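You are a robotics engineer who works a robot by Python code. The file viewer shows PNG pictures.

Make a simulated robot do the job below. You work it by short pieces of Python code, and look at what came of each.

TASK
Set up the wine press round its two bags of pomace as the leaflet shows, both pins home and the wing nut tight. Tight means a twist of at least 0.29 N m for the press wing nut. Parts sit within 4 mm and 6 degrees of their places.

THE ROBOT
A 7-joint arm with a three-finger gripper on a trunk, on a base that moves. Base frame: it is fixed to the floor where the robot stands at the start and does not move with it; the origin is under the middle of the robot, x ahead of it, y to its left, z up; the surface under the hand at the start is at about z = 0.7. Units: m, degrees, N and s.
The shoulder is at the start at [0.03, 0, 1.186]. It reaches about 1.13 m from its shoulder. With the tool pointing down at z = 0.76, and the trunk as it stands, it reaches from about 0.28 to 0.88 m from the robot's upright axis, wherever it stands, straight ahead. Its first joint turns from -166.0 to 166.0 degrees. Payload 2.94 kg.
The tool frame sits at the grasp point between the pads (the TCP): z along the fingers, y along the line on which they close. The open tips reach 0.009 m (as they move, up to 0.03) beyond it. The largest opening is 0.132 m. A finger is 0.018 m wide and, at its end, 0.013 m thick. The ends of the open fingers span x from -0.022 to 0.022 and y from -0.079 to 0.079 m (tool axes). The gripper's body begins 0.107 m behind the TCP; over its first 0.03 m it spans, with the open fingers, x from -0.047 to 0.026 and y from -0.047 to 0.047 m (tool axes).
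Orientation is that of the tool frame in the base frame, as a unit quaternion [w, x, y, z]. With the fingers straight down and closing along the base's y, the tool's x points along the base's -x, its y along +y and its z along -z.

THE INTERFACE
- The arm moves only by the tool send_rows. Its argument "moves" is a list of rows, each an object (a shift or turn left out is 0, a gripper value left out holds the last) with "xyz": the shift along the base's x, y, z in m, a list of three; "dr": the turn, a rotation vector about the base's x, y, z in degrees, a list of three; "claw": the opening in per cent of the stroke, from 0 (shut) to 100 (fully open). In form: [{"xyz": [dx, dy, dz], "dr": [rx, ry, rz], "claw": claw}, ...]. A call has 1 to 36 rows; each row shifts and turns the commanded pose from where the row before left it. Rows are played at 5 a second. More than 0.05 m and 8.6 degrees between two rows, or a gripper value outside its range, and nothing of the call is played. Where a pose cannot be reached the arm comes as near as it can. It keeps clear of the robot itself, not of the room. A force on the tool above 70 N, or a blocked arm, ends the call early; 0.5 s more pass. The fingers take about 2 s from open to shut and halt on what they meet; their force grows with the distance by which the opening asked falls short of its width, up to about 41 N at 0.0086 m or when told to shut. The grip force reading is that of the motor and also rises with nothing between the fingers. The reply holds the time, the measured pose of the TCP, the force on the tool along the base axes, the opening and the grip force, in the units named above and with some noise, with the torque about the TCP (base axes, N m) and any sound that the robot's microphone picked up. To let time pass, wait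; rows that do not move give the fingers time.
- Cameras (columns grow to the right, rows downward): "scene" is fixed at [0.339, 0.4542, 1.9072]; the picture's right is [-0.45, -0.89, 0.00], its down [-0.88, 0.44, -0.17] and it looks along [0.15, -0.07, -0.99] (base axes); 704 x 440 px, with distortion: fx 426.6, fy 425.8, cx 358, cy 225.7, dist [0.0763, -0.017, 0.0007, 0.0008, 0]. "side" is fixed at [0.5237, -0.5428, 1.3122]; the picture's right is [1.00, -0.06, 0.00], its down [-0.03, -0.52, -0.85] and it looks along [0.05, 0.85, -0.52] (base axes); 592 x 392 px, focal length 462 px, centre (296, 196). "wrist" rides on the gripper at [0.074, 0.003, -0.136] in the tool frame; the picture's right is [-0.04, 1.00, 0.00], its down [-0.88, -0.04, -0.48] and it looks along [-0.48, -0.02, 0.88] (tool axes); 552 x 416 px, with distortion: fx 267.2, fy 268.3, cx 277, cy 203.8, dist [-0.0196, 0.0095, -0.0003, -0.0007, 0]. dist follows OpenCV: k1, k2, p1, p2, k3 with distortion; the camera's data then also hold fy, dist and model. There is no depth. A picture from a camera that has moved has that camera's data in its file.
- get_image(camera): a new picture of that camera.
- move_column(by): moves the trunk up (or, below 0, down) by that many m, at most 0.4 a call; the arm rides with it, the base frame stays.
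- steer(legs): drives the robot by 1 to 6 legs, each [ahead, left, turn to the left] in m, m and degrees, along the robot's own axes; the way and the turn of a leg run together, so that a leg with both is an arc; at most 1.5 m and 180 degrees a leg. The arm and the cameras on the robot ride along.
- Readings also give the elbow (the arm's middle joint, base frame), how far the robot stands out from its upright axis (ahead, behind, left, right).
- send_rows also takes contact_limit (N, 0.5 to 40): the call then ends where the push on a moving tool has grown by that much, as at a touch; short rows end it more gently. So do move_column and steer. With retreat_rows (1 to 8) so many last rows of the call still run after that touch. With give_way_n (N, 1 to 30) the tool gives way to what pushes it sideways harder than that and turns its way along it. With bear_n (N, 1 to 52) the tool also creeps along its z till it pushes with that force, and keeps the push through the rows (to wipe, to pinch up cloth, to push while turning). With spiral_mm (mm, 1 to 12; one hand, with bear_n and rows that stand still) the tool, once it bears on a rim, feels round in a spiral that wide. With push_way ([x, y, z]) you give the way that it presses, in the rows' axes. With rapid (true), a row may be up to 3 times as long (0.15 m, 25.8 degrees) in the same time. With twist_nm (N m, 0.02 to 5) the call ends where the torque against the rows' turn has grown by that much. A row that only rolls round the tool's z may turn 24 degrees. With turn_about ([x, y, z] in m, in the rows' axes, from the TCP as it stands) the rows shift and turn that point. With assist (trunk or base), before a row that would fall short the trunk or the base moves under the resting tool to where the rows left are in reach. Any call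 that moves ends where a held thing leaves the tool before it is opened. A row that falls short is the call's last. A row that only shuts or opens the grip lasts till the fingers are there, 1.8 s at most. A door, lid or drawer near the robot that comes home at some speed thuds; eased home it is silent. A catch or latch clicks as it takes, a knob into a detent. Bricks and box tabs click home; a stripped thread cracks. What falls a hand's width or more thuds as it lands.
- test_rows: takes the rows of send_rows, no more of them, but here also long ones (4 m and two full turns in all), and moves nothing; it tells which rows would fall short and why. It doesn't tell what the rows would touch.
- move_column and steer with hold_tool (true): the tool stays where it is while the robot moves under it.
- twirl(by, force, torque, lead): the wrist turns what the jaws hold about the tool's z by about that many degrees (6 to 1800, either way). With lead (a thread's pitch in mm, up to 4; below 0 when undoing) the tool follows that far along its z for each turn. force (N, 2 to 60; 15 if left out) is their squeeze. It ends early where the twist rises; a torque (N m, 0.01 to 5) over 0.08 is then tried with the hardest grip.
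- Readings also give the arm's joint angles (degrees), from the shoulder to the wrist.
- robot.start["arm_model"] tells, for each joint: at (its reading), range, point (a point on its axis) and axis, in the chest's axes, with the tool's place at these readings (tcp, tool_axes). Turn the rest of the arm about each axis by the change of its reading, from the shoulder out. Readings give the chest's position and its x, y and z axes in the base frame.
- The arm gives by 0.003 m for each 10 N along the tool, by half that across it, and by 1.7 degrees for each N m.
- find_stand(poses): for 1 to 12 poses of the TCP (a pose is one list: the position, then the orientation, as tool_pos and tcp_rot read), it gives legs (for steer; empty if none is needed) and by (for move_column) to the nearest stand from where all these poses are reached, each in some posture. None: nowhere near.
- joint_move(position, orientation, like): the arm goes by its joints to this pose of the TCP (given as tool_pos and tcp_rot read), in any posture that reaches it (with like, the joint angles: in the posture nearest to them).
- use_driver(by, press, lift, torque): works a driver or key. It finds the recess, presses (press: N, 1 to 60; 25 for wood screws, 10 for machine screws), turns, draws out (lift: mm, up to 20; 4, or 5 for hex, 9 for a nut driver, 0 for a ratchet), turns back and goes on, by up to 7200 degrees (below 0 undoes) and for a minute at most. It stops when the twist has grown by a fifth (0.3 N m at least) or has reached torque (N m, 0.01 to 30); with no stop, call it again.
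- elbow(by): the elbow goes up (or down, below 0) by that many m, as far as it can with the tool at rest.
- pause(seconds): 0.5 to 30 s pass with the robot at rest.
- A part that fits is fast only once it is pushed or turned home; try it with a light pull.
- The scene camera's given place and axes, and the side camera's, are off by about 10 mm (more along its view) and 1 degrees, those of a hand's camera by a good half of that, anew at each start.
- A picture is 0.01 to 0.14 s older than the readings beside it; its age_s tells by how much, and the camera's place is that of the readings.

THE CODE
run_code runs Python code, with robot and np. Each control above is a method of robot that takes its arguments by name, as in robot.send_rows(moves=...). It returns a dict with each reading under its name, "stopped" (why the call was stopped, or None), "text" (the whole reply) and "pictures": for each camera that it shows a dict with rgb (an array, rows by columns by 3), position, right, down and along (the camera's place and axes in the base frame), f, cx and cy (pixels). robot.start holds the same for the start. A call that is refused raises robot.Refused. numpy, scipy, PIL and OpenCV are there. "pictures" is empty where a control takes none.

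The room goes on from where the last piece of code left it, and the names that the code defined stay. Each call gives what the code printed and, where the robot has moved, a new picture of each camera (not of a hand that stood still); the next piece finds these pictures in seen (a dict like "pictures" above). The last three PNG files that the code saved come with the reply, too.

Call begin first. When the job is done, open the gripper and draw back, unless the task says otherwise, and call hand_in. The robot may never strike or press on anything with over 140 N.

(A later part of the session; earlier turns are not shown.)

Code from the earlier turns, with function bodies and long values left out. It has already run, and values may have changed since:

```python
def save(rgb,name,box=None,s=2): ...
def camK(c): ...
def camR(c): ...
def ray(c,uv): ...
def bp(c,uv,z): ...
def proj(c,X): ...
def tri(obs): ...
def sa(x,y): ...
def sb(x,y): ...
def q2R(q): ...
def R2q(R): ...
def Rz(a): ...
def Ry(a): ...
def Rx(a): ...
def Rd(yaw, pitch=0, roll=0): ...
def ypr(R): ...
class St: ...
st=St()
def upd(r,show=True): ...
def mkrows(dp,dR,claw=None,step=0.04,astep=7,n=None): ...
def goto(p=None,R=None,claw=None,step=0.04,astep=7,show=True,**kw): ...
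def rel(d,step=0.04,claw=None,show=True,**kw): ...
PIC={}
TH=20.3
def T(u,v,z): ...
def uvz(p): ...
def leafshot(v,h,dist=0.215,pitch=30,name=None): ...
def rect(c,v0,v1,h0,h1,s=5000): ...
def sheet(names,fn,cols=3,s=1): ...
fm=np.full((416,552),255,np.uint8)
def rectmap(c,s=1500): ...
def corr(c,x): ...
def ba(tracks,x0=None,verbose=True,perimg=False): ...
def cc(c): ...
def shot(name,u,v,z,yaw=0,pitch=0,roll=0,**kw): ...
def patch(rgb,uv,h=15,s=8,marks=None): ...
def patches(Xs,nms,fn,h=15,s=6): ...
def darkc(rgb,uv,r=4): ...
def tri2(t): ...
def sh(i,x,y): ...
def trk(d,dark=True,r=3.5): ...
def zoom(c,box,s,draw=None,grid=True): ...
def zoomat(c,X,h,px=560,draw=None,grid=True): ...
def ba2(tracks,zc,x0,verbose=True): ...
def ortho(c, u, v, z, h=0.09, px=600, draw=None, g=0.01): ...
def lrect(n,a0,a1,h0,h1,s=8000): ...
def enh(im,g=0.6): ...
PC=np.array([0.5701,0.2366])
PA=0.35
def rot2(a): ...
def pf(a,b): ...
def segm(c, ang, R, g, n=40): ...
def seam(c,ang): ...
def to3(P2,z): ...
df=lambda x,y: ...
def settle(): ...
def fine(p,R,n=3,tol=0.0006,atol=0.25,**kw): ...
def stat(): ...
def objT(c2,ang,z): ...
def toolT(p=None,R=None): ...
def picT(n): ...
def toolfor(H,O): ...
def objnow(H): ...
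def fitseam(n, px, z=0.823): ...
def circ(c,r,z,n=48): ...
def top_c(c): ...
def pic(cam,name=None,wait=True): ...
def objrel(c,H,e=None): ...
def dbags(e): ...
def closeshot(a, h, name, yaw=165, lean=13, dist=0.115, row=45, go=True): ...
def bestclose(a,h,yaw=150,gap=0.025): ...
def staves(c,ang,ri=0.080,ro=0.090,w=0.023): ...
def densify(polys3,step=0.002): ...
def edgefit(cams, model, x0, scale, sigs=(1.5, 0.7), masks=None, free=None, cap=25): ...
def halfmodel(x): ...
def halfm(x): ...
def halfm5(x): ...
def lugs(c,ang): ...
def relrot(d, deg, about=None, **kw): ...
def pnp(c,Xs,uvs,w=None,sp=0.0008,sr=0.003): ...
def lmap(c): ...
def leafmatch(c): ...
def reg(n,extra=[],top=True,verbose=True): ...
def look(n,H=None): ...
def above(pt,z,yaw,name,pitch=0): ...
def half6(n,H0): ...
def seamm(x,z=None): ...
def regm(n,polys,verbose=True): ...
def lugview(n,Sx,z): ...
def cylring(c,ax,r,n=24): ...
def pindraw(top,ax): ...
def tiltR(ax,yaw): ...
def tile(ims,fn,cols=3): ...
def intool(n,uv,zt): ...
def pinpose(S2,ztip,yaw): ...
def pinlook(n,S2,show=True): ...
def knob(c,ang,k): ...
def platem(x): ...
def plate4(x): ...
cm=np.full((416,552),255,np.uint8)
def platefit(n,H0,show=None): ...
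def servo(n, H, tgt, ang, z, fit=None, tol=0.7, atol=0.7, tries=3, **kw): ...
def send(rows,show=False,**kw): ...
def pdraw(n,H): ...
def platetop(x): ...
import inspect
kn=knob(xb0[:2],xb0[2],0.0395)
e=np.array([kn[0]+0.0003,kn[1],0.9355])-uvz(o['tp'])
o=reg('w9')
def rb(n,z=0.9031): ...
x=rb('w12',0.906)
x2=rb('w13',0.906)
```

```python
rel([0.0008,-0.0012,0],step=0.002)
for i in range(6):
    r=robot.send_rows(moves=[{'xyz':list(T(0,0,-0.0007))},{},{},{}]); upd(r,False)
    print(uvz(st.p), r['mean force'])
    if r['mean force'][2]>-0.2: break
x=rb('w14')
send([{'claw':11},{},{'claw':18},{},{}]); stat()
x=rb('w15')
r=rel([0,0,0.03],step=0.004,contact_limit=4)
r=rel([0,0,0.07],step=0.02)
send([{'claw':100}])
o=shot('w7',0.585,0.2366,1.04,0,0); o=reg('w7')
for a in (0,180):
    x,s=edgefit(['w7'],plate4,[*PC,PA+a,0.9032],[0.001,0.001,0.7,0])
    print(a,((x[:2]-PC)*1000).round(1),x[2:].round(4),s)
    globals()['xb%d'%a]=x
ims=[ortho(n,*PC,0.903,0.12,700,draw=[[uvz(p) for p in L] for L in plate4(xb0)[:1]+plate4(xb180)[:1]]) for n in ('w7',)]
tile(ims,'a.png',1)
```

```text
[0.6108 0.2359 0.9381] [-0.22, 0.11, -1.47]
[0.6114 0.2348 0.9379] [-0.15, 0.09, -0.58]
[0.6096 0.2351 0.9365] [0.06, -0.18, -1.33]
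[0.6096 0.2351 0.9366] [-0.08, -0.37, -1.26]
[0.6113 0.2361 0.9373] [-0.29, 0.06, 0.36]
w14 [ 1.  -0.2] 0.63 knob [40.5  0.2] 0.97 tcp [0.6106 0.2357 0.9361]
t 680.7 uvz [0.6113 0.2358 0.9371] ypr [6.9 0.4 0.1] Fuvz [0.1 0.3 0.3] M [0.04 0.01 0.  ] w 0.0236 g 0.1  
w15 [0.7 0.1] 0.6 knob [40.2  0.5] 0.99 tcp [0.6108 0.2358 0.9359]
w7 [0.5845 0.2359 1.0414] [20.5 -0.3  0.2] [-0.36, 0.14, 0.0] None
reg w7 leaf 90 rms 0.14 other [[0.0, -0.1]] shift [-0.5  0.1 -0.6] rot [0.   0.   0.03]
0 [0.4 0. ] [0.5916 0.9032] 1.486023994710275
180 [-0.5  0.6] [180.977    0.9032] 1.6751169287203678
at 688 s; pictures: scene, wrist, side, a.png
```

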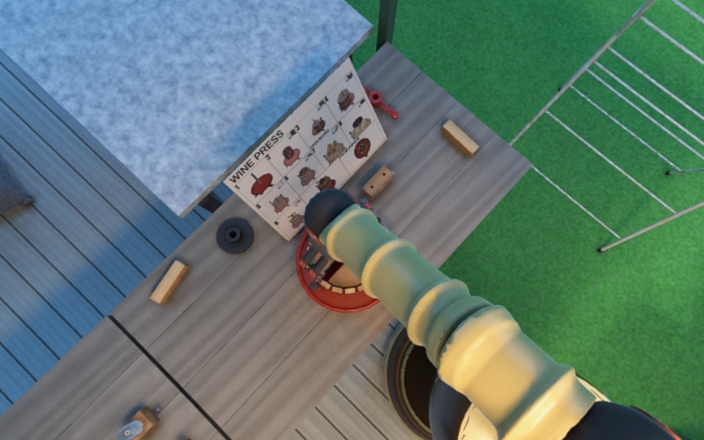

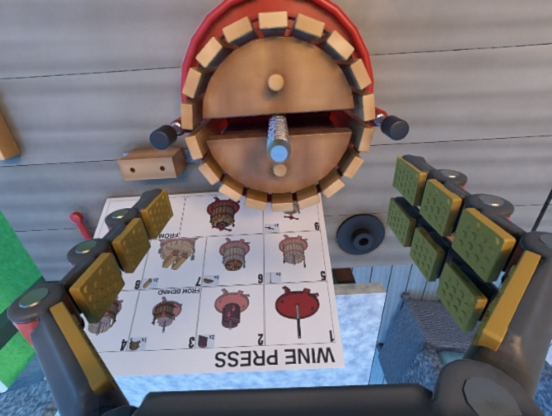

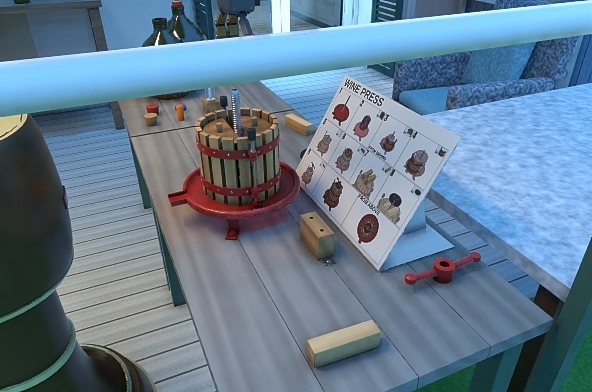

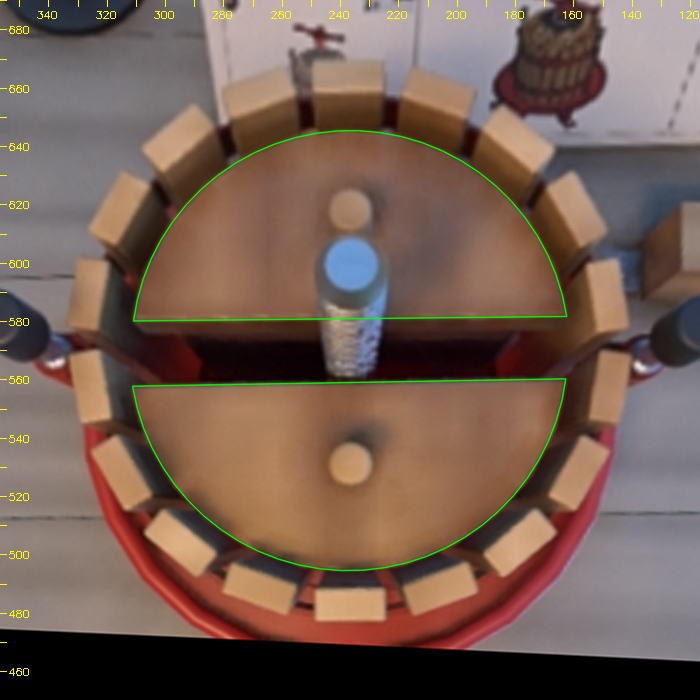

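```python
o=shot('b0',0.60,-0.12,1.02,0,0)
o=shot('b1',0.62,-0.22,0.86,0,0)
o=shot('b2',0.585,-0.25,0.84,-90,0)
for n in ('b0','b1','b2'): 
    try: reg(n)
    except Exception as e: print(e)
tile([PIC[n]['rgb'] for n in ('b0','b1','b2')]+[ortho(n,0.585,-0.25,0.73,0.09,552) for n in ('b0','b1','b2')],'a.png',3)
print(st.r['joints'] if 'joints' in st.r else list(st.r))
```

```text
b0 [ 0.6005 -0.1186  1.0172] [20.6 -0.3 -0.3] [-0.16, 0.06, -0.2] None
b1 [ 0.6197 -0.2216  0.8598] [20.   0.3  0.2] [0.12, -0.22, -0.23] None
b2 [ 0.5865 -0.2499  0.842 ] [-69.6  -0.3  -0.1] [-0.39, -0.04, 0.61] None
reg b0 leaf 44 rms 0.08 other [] shift [ 0.6  1.6 -1. ] rot [0.02 0.01 0.07]
reg b1 leaf 2 rms 0.1 other [] shift [-0.1  0.5  0.2] rot [-0.01  0.18 -0.05]
no features
['stopped', 'text', 't', 'tool_pos', 'tcp_rot', 'ft_force', 'mean force', 'moment', 'width', 'gripper_force', 'joint angles', 'elbow', 'trunk travel left (down, up)', 'robot x, y, heading', 'stands out', 'chest position', 'chest axes', 'pictures']
at 697 s; pictures: scene, wrist, side, a.png
```

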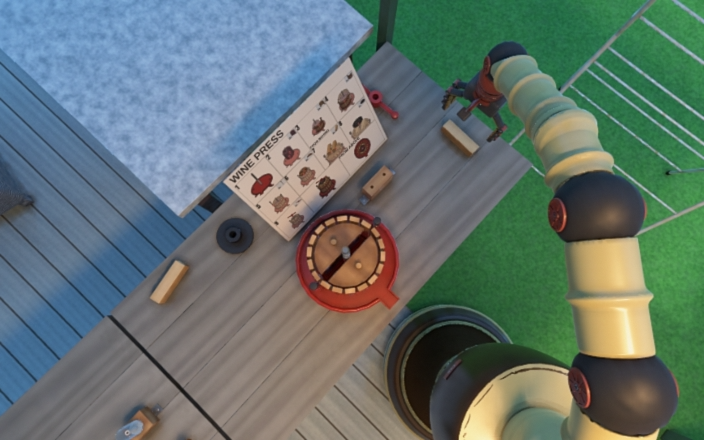

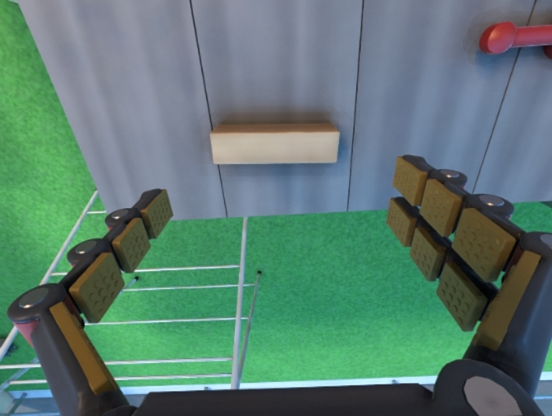

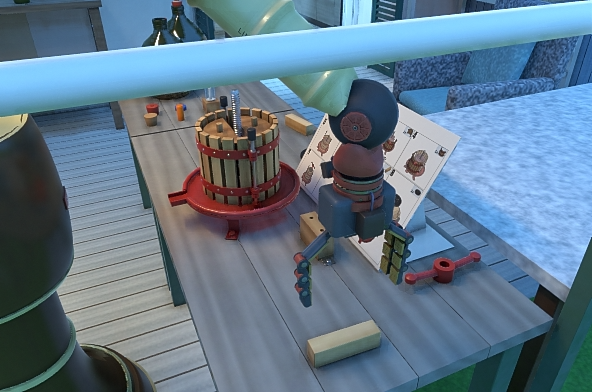

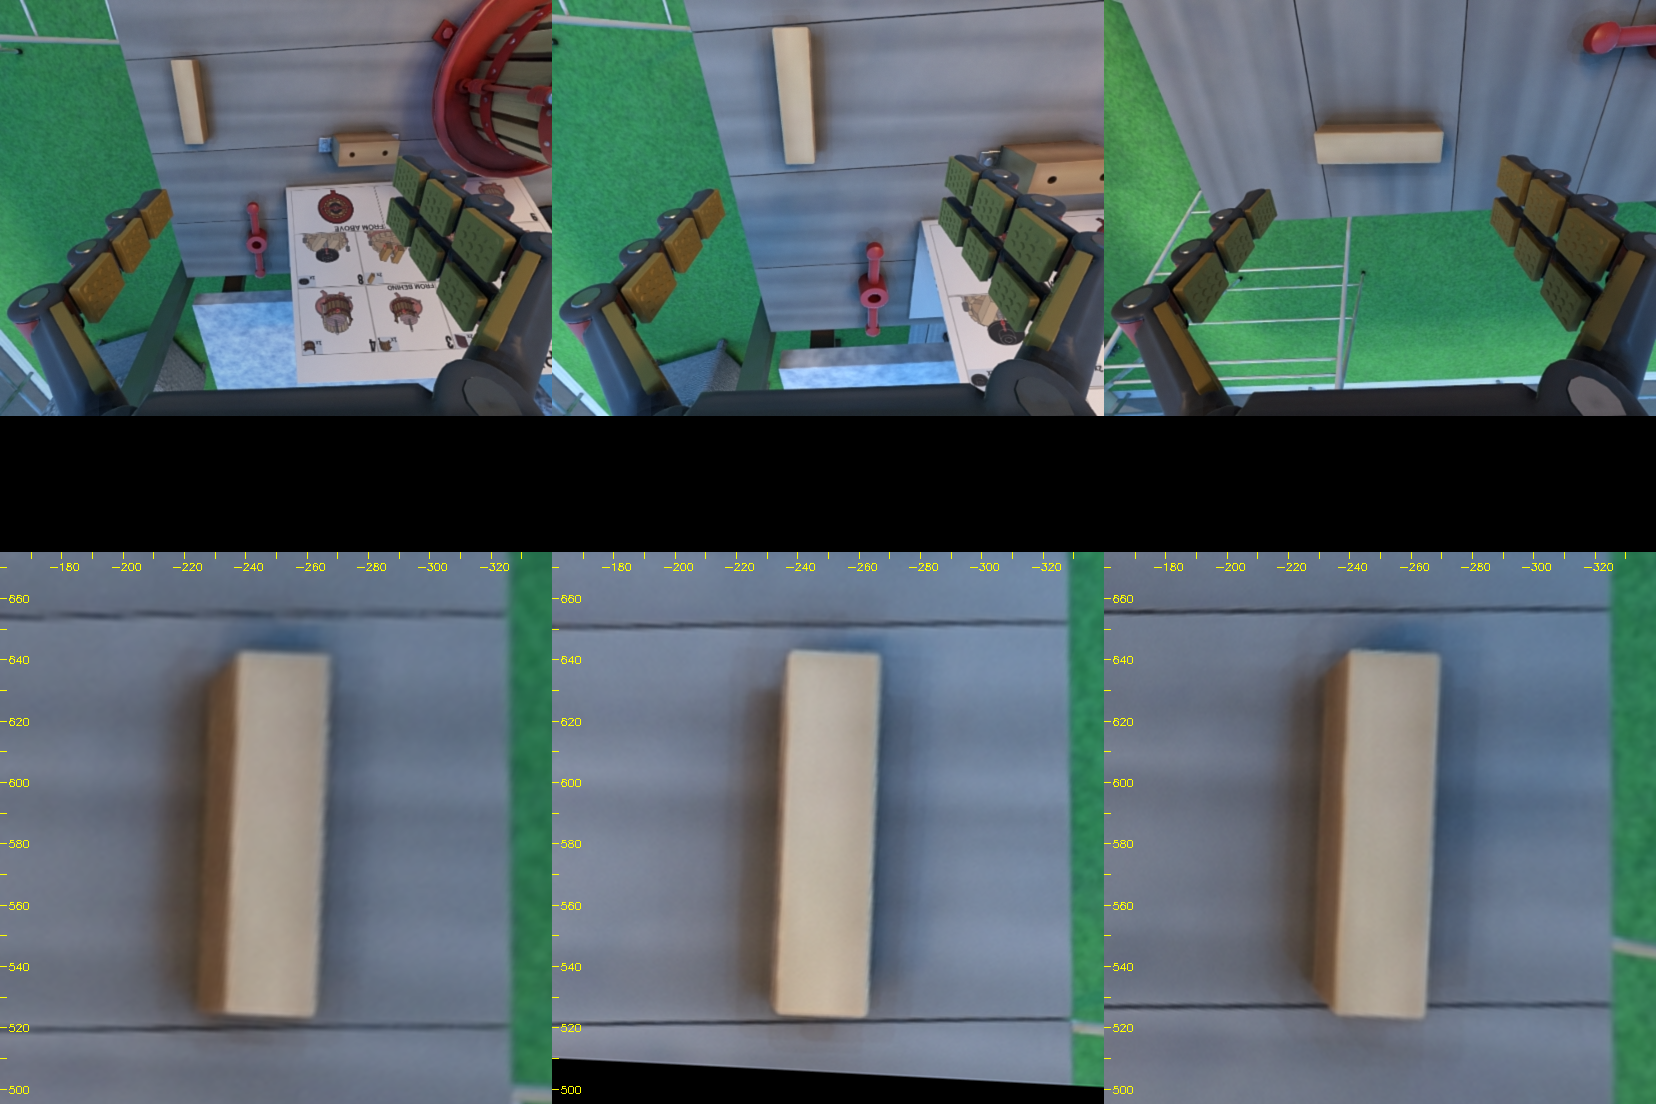

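```python
print(st.r['elbow'], st.r['joint angles'], st.r['stands out'])
def rect(c,a,L,W):
    return np.array([[L/2,W/2],[L/2,-W/2],[-L/2,-W/2],[-L/2,W/2],[L/2,W/2]])@rot2(a).T+np.array(c)
def blockm(x): return [to3(rect(x[:2],x[2],x[4],x[5]),x[3])]
x,s=edgefit(['b0','b1','b2'],blockm,[0.583,-0.2505,-2,0.73,0.119,0.03],[0.001,0.001,0.5,0.001,0.001,0.001]); print(x,s)
for n in ('b0','b1','b2'):
    y,s=edgefit([n],blockm,x,[0.001,0.001,0.5,0,0.001,0.001]); print(n,y,s)
xk=x
def blockall(x):
    r=rect(x[:2],x[2],x[4],x[5]); return [to3(r,x[3]),to3(r,0.7)]
tile([zoomat(n,T(*x[:2],x[3]),80,560,blockall(x)) for n in ('b0','b1','b2')],'a.png',3)
```

```text
[0.3236, 0.0842, 1.3281] [42.3, 54.9, 21.2, 52.5, 0.7, 52.4, 47.3] [0.674, 0.286, 0.331, 0.56]
[ 0.5826 -0.2495 -2.2819  0.7364  0.1162  0.0291] 1.7036638267258677
b0 [ 0.5817 -0.2482 -2.2253  0.7364  0.1162  0.0292] 1.8801421220741277
b1 [ 0.5821 -0.2492 -2.1027  0.7364  0.1157  0.0292] 1.9454030733371843
b2 [ 0.5833 -0.2504 -2.2807  0.7364  0.1158  0.0291] 1.791001114583811
at 697 s; pictures: a.png
```

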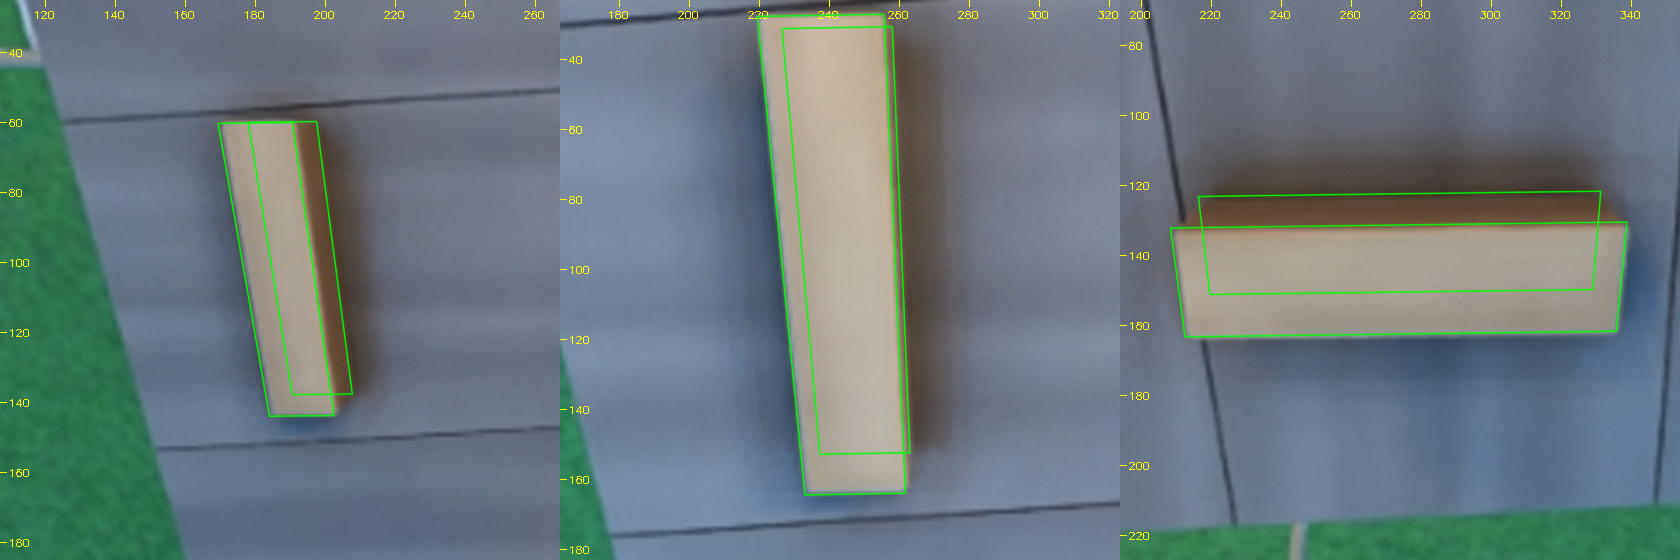

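```python
o=shot('b3',0.583,-0.17,0.79,-92.2,0)
o=shot('b4',0.583,-0.25,0.775,-92.2,0)
def blockv(x):
    r=rect(x[:2],x[2],x[4],x[5]); return [to3(r,x[3]),to3(r[3:5],0.7)]
x,s=edgefit(['b3'],blockv,[0.583,-0.2505,-2.2,0.732,0.118,0.03],[0.001,0.001,0.5,0.001,0.001,0.001],masks=[fm]); print(x,s)
x2,s=edgefit(['b3','b4'],blockm,[0.583,-0.2505,-2.2,0.732,0.118,0.03],[0.001,0.001,0.5,0.001,0.001,0.001],masks=[fm,fm]); print(x2,s)
tile([zoomat(n,T(*x[:2],x[3]),110,800,blockall(x)) for n in ('b3','b4')],'a.png',2)
```

```text
b3 [ 0.5834 -0.1685  0.79  ] [-72.    0.1   0.3] [0.14, 0.05, 0.27] None
b4 [ 0.5826 -0.2487  0.776 ] [-72.    0.4  -0.1] [0.07, -0.2, -0.18] None
[ 0.5838 -0.251  -2.2506  0.7327  0.1175  0.0293] 1.4028595362945255
[ 0.5833 -0.2479 -2.2129  0.7365  0.115   0.0288] 1.6709057307537156
at 701 s; pictures: scene, wrist, side, a.png
```

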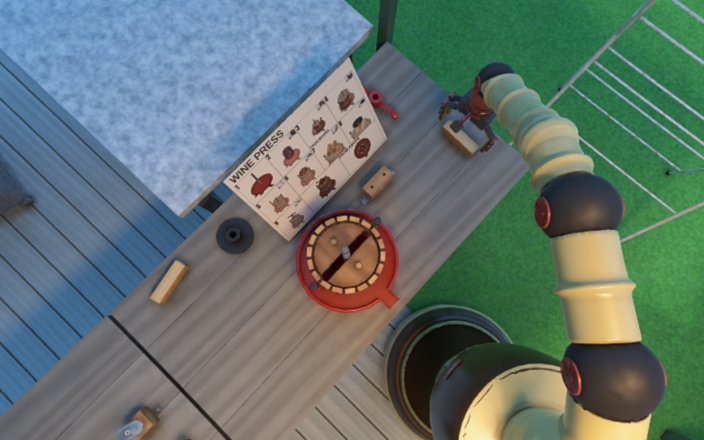

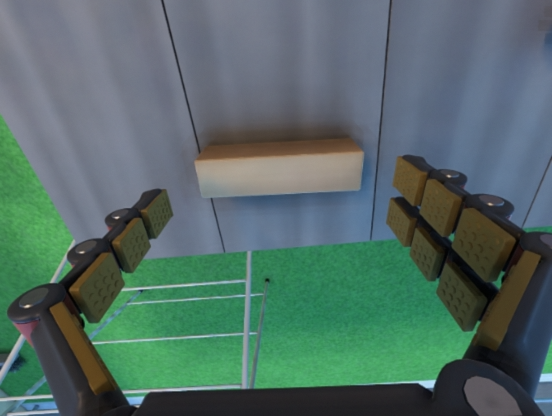

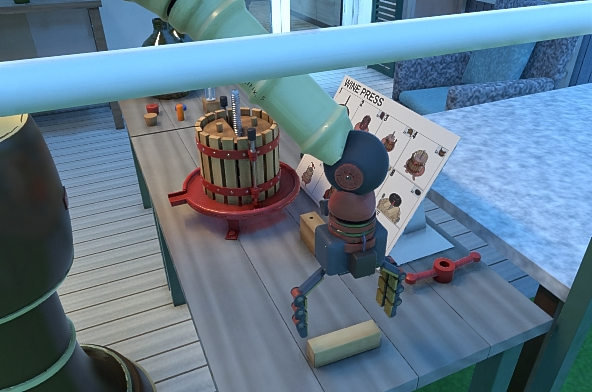

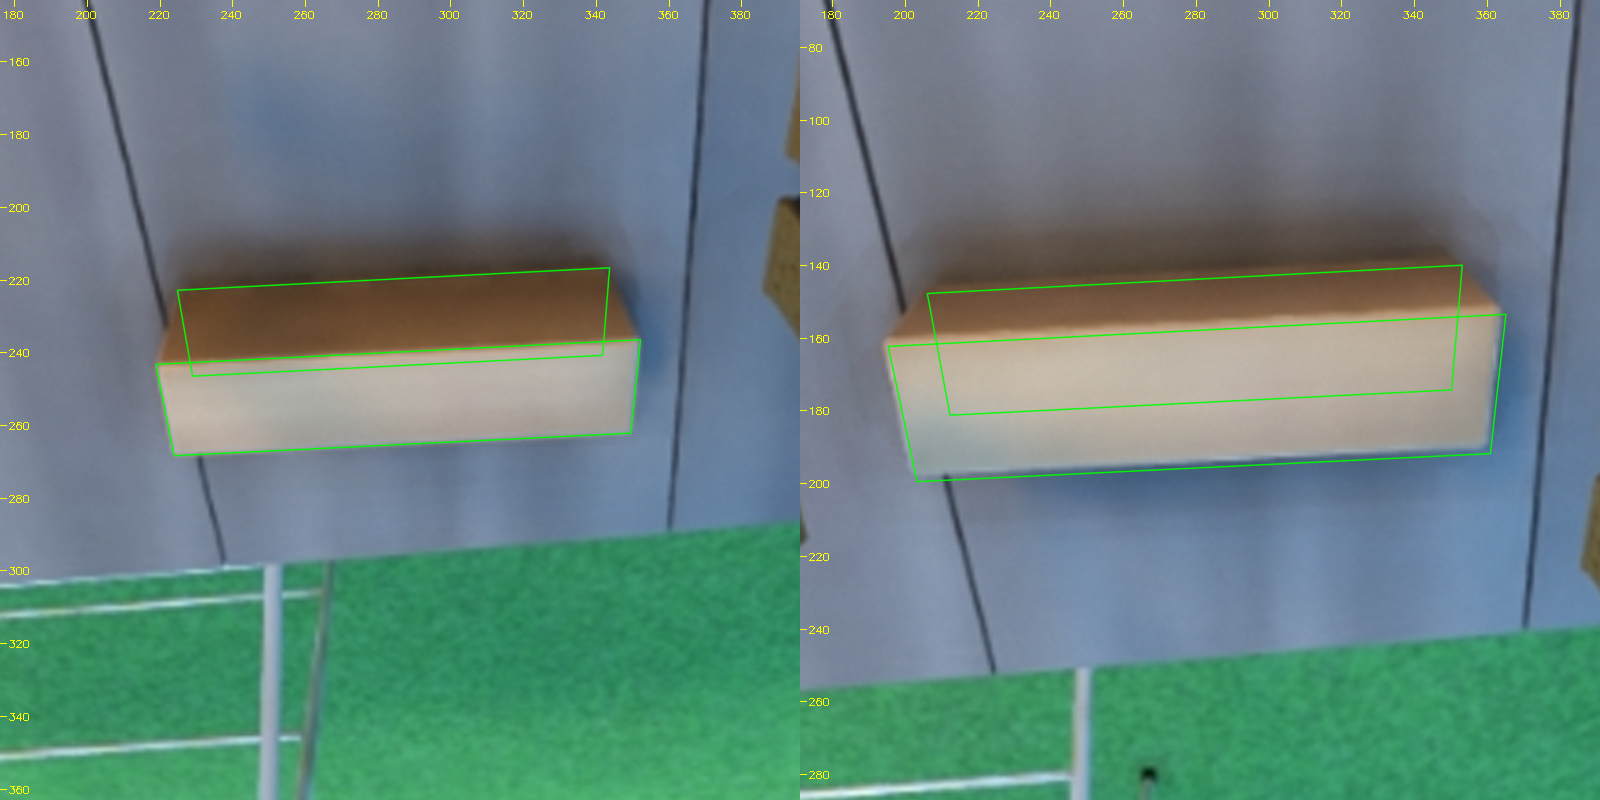

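```python
BL,BW,BH=0.116,0.029,0.035
x,s=edgefit(['b4'],blockm,[0.583,-0.249,-2.2,0.735,BL,BW],[0.001,0.001,0.5,0,0,0],masks=[fm]); print(x,s)
goto(T(x[0]-0.0005,x[1],0.7405),Rd(TH-90+x[2]),step=0.005,contact_limit=4)
pic('wrist','b5')
y,s=edgefit(['b5'],blockm,x,[0.001,0.001,0.5,0.001,0,0],masks=[fm]); print(y,s,uvz(PIC['b5']['tp']))
```

```text
[ 0.583  -0.2485 -2.1752  0.735   0.116   0.029 ] 1.6886316073197325
[ 0.5829 -0.2504 -2.2051  0.7337  0.116   0.029 ] 1.3492432818902649 [ 0.5828 -0.2499  0.7404]
at 703 s; pictures: scene, wrist, side
```

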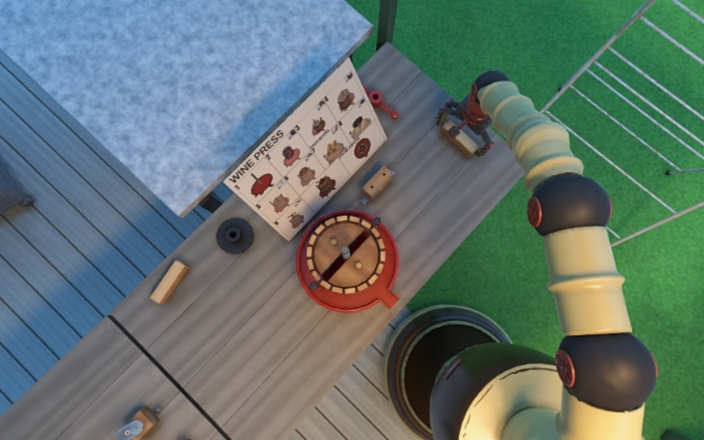

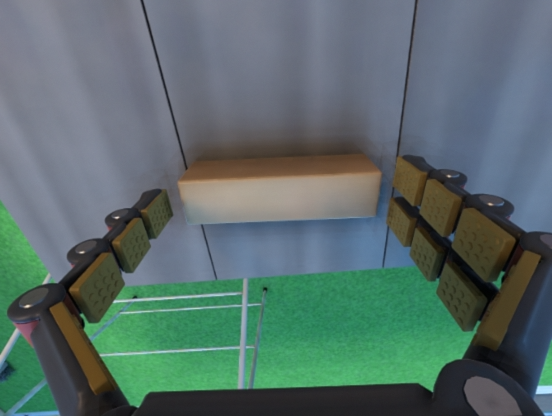

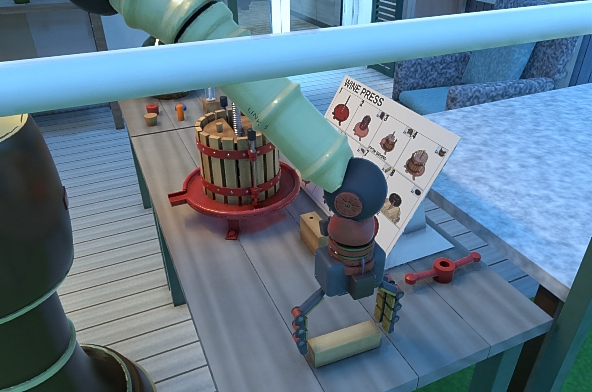

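```python
rel([0,0,-0.001],step=0.002)
send([{'claw':90},{'claw':84},{},{},{}]); stat()
send([{'claw':80},{},{}]); stat()
pic('wrist','b6')
zg=PIC['b6']['tp'][2]
rel([0,0,0.012],step=0.003); stat()
rel([0,0,0.05],step=0.02); stat()
pic('wrist','b7')
tile([zoom(n,(140,120,430,280),3) for n in ('b6','b7')],'a.png',2)
```

```text
t 705.8 uvz [ 0.5812 -0.2497  0.7398] ypr [-91.9  -0.2   0.1] Fuvz [ 0.4 -0.5  1.2] M [-0.01  0.01  0.  ] w 0.1181 g 24.8  
t 706.6 uvz [ 0.5812 -0.2497  0.7399] ypr [-91.9  -0.    0. ] Fuvz [ 0.9 -0.6  2.2] M [0.04 0.03 0.03] w 0.1181 g 39.6  
t 708.3 uvz [ 0.5821 -0.2486  0.7516] ypr [-91.9  -0.1   0.1] Fuvz [ 0.6  0.6 -0.6] M [ 0.01 -0.01 -0.01] w 0.1181 g 39.9  
t 709.4 uvz [ 0.5824 -0.2496  0.8009] ypr [-91.9  -0.    0. ] Fuvz [ 0.1 -0.5 -1. ] M [ 0.04  0.01 -0.02] w 0.1181 g 39.3
at 710 s; pictures: scene, wrist, side, a.png
```

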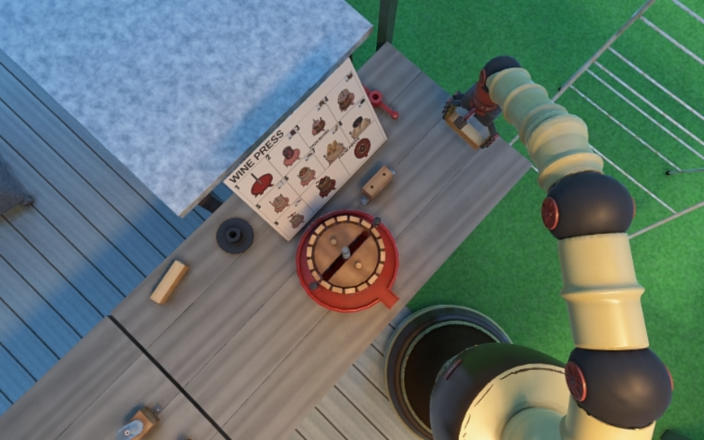

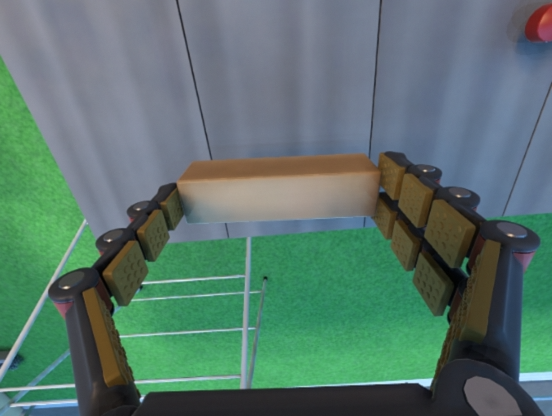

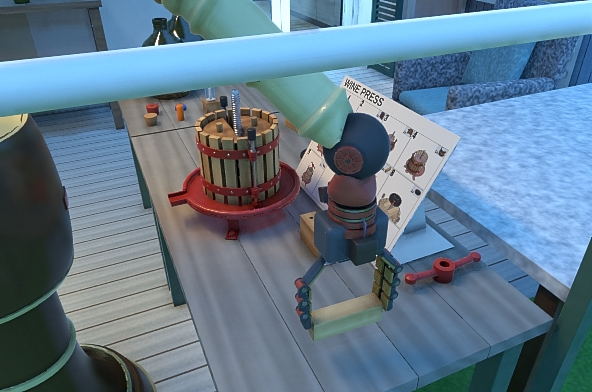

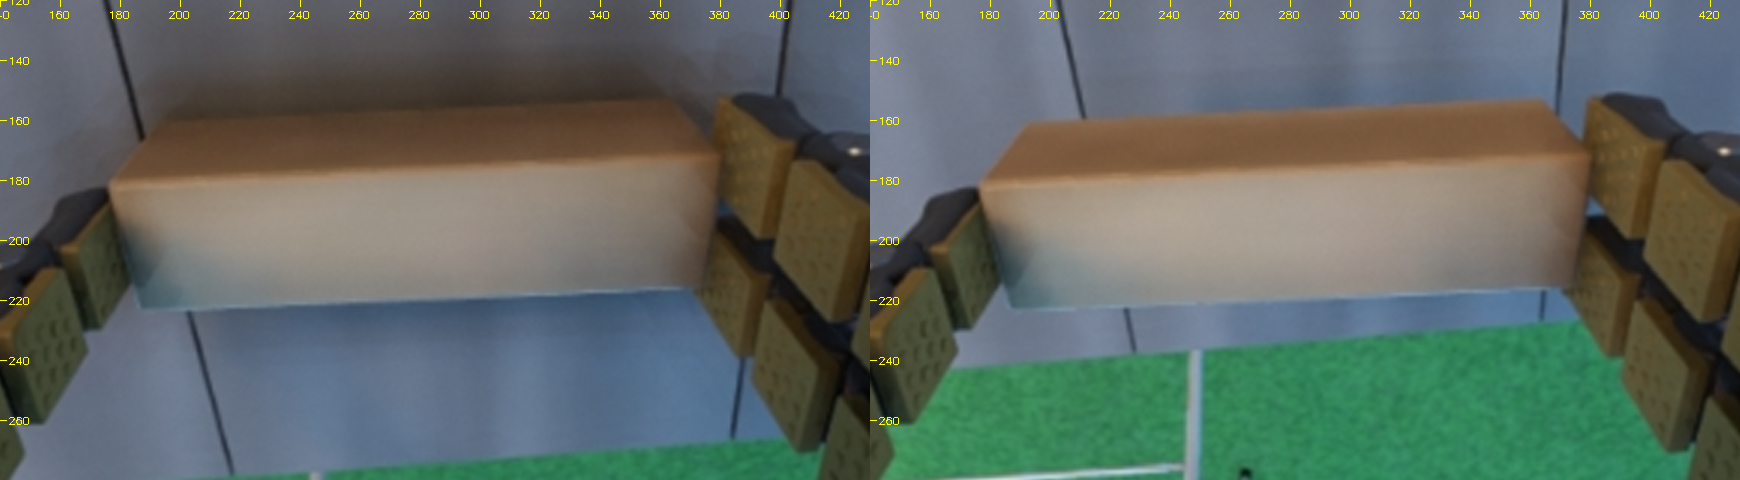

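```python
def blockf(x,side=3):  # cx,cy,ang,ztop,L,W,H
    r=rect(x[:2],x[2],x[4],x[5]); e=r[side:side+2]
    return [to3(r,x[3]),np.array([T(*e[0],x[3]),T(*e[0],x[3]-x[6]),T(*e[1],x[3]-x[6]),T(*e[1],x[3])])]
tp=uvz(PIC['b7']['tp'])
for L in (0.118,0.120):
    x,s=edgefit(['b7'],blockf,[tp[0],tp[1],-2,tp[2]-0.008,L,0.03,0.031],[0.001,0.001,0.5,0.001,0,0.001,0.001]); print(x,s,((np.r_[x[:2],x[3]]-tp)*1000).round(1))
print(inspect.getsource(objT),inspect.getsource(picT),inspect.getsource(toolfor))
tile([zoom('b7',(140,120,430,280),5,blockf(x))],'a.png',1)
```

```text
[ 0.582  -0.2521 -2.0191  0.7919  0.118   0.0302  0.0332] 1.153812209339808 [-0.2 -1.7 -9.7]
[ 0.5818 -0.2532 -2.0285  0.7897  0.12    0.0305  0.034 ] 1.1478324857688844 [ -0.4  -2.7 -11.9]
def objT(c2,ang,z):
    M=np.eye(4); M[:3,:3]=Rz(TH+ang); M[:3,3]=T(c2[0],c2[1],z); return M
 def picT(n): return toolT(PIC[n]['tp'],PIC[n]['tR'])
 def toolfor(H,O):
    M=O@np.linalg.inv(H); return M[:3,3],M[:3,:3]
at 710 s; pictures: a.png
```

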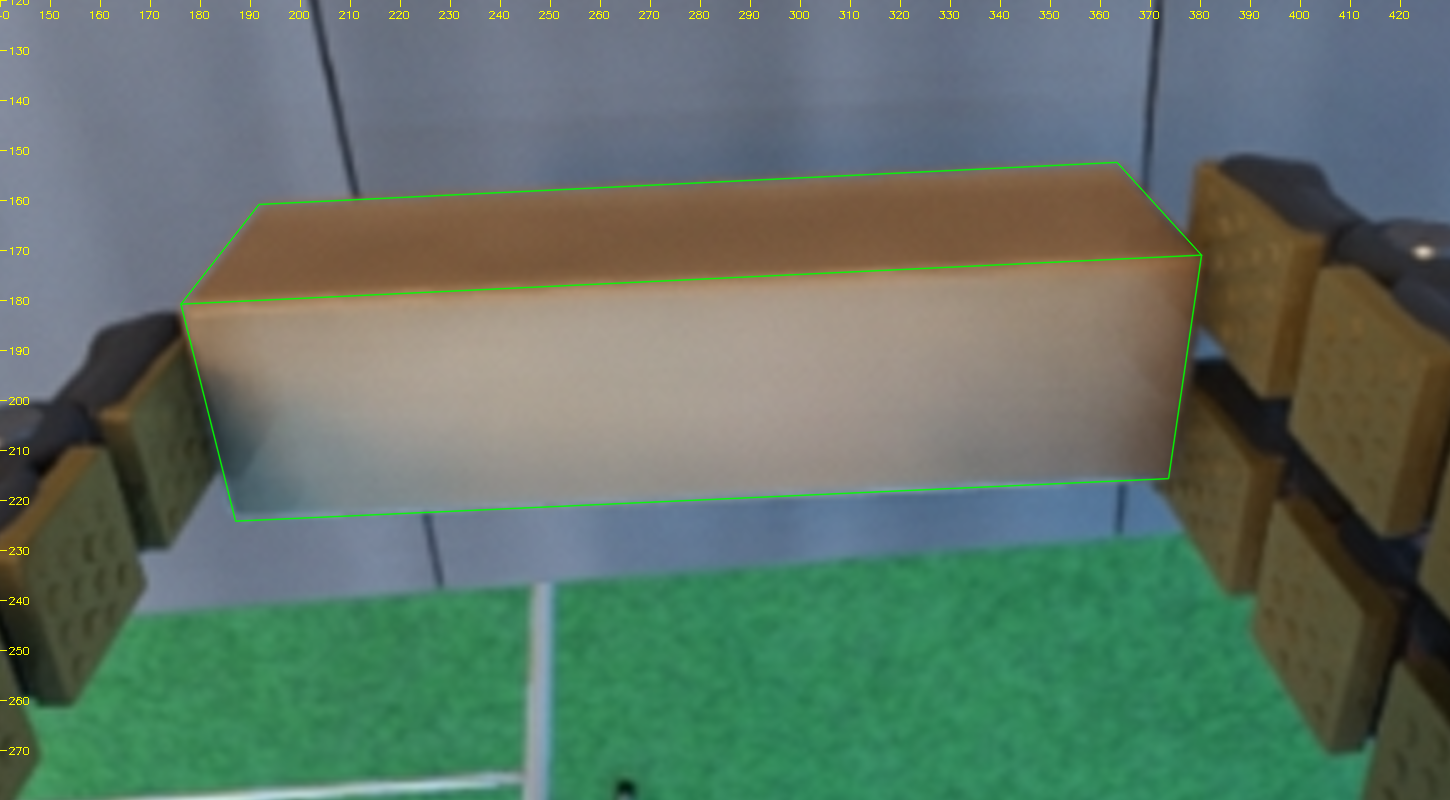

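```python
BL,BW,BH=0.117,0.0297,0.0325
Hb=np.linalg.inv(picT('b7'))@objT(tp[:2]+[-0.0002,-0.001],-2.0,tp[2]-0.0398)
goto(T(0.582,-0.22,1.0),None)
p,R=toolfor(Hb,objT(pf(0,-0.036),PA,1.01)); print(uvz(p),ypr(R))
goto(T(0.575,-0.05,p[2]),R)
goto(p,R)
pic('wrist','b8'); o=reg('b8'); objrel(o,Hb,np.zeros(3))
print(pf(0,-0.03)-PC)
```

```text
[0.5705 0.2016 1.0498] [-69.2582  -0.067    0.0929]
reg b8 leaf 48 rms 0.09 other [] shift [-0.2 -0.3 -0.9] rot [ 0.08 -0.15 -0.  ]
obj rel mm [ -0. -38.] z 1.0104 ang [0.6 0.1 0.2] top [0. 0. 0.]
[ 0.0002 -0.03  ]
at 717 s; pictures: scene, wrist, side
```

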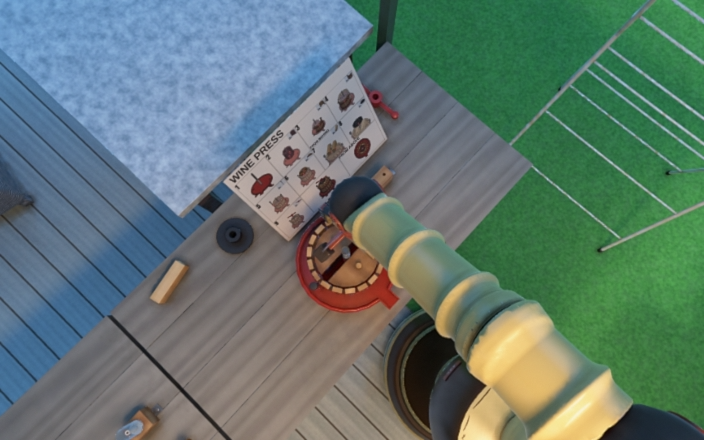

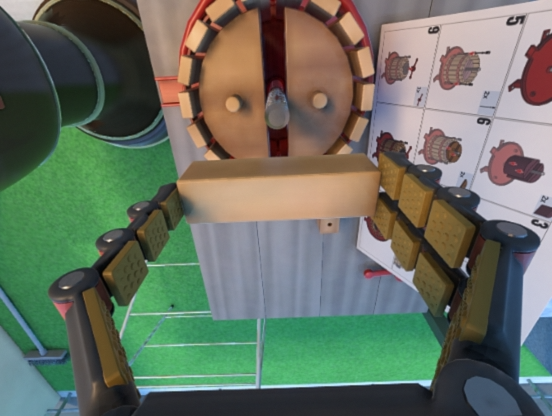

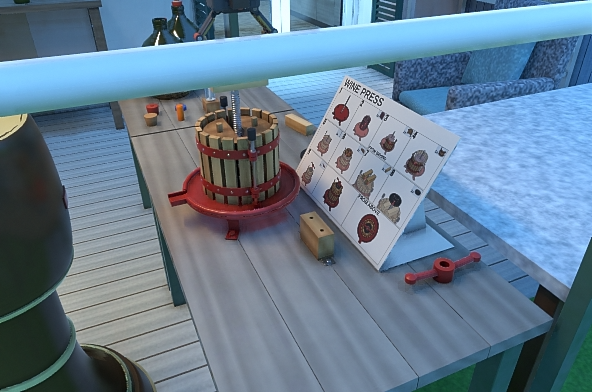

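```python
tg=(pf(0,-0.0305)-PC)*1000
rel([0,0.005,-0.03],step=0.01,contact_limit=4)
rel([0,0,-0.05],step=0.01,contact_limit=4)
servo('b9',Hb,tg,PA,0.925,contact_limit=4)
rel([0,0,-0.016],step=0.003,contact_limit=3)
servo('b10',Hb,tg,PA,None,contact_limit=4)
```

```text
obj rel mm [  3.  -33.5] z 0.9292 ang [0.6 0.1 0.2] top [0. 0. 0.]
obj rel mm [  0.6 -31.4] z 0.9243 ang [0.6 0.1 0.2] top [0. 0. 0.]
obj rel mm [  0.  -29.9] z 0.9254 ang [0.6 0.1 0.2] top [0. 0. 0.]
obj rel mm [ -0.9 -30.7] z 0.9091 ang [0.7 0.1 0.3] top [0. 0. 0.]
obj rel mm [  1.  -30.8] z 0.909 ang [0.6 0.1 0.2] top [0. 0. 0.]
obj rel mm [  0.2 -29.3] z 0.9092 ang [0.6 0.1 0.3] top [0. 0. 0.]
at 729 s; pictures: scene, wrist, side
```

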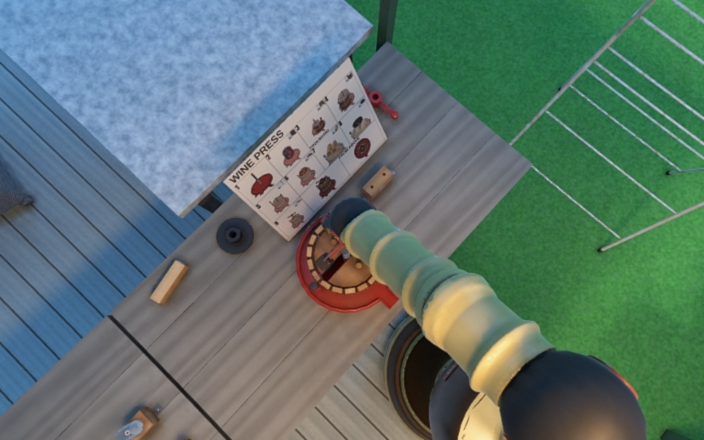

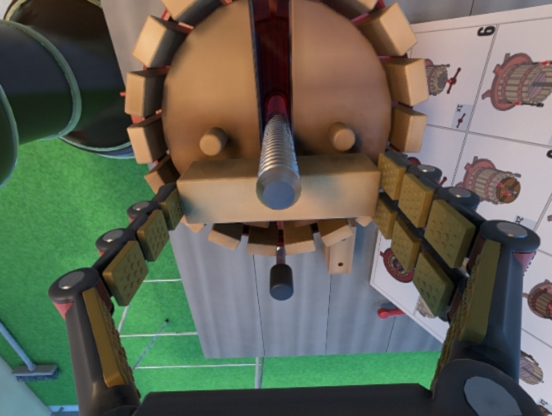

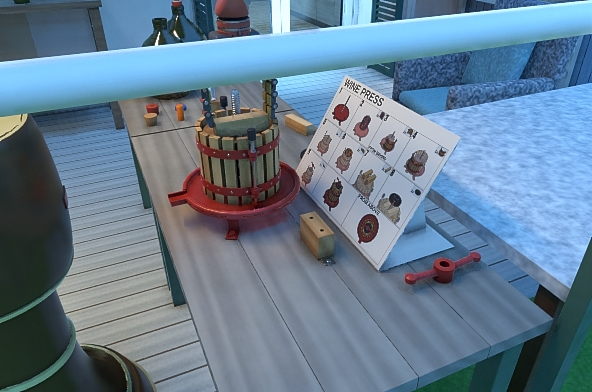

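```python
def setdown(n=12,dz=0.0008,thr=0.3,first=(0,0)):
    for i in range(n):
        d=T(first[0],first[1],-dz) if i==0 else T(0,0,-dz)
        r=robot.send_rows(moves=[{'xyz':list(d)},{},{},{}]); upd(r,False)
        print(uvz(st.p), r['mean force'])
        if r['mean force'][2]>thr: return True
rel([0,-0.0008,-0.003],step=0.002,contact_limit=3)
setdown(thr=0.5)
pic('wrist','b11'); o=reg('b11'); objrel(o,Hb,np.zeros(3))
```

```text
[0.5701 0.2072 0.9454] [-0.4, 0.23, 0.48]
[0.5702 0.2071 0.9454] [-1.26, 0.61, 3.1]
reg b11 leaf 21 rms 0.3 other [] shift [-0.2 -0.3  0.2] rot [-0.   -0.06  0.03]
obj rel mm [ -0.1 -30.8] z 0.9054 ang [0.6 0.1 0.2] top [0. 0. 0.]
at 732 s; pictures: scene, wrist, side
```

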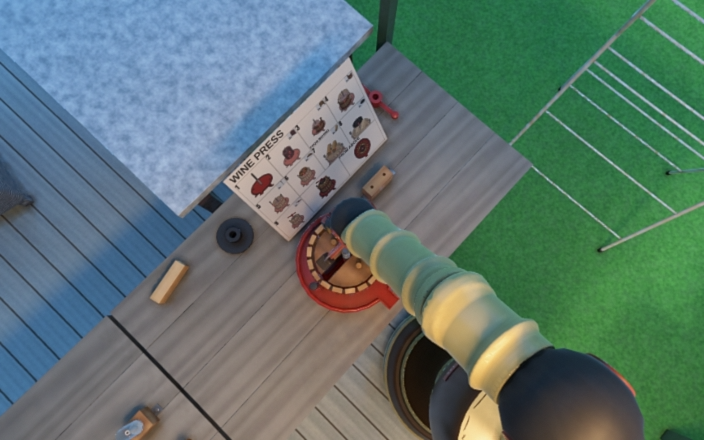

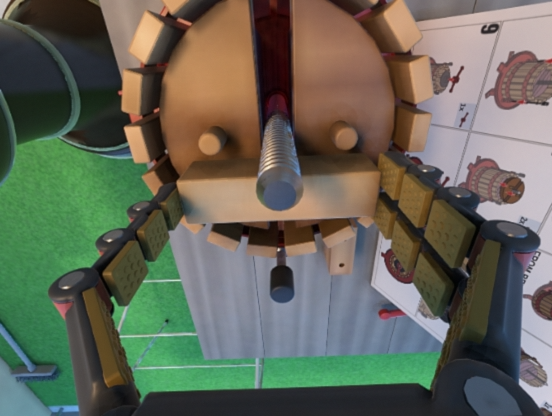

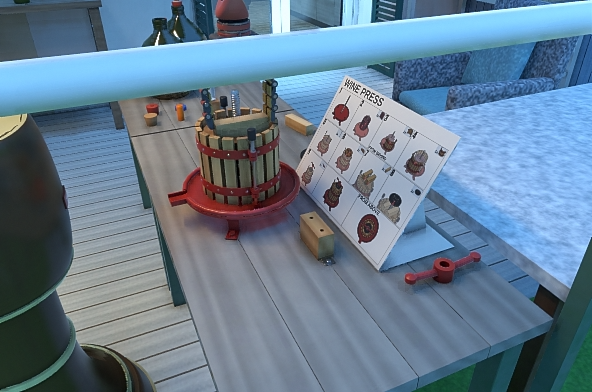

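```python
send([{'xyz':[0,0,0.0005]},{'claw':90},{},{'claw':100},{},{}]); stat()
pic('wrist','b12'); o=reg('b12')
rel([0,0,0.03],step=0.005,contact_limit=4)
rel([0,0,0.065],step=0.03)
pic('wrist','b13'); o=reg('b13')
o=shot('b14',0.585,0.2366,1.04,0,0); o=reg('b14')
x,s=edgefit(['b13','b14'],blockm,[*pf(0,-0.0305),PA,0.936,BL,BW],[0.001,0.001,0.5,0.001,0.001,0.001]); print(((x[:2]-PC)*1000).round(1),x[2:],s)
tile([ortho(n,*PC,x[3],0.12,700,draw=[[uvz(p) for p in L] for L in blockm(x)]) for n in ('b13','b14')],'a.png',2)
```

```text
t 733.9 uvz [0.5703 0.2068 0.9451] ypr [-89.3  -0.2   0. ] Fuvz [-0.   0.1  0. ] M [-0.03 -0.02  0.03] w 0.132 g 0.1  
reg b12 leaf 22 rms 0.29 other [] shift [-0.2  0.  -0.2] rot [ 0.09 -0.07 -0.08]
reg b13 leaf 49 rms 0.17 other [] shift [-0.6 -0.3 -0.2] rot [ 0.06 -0.1  -0.02]
b14 [0.5845 0.2377 1.0396] [20.1  0.  -0.6] [-0.09, -0.25, 0.36] None
reg b14 leaf 91 rms 0.24 other [[-0.0, -0.1]] shift [-0.5 -0.   0.2] rot [ 0.03 -0.05 -0.1 ]
[  0.2 -30.5] [0.438  0.9372 0.1178 0.0295] 2.0504110682728163
at 741 s; pictures: scene, wrist, side, a.png
```

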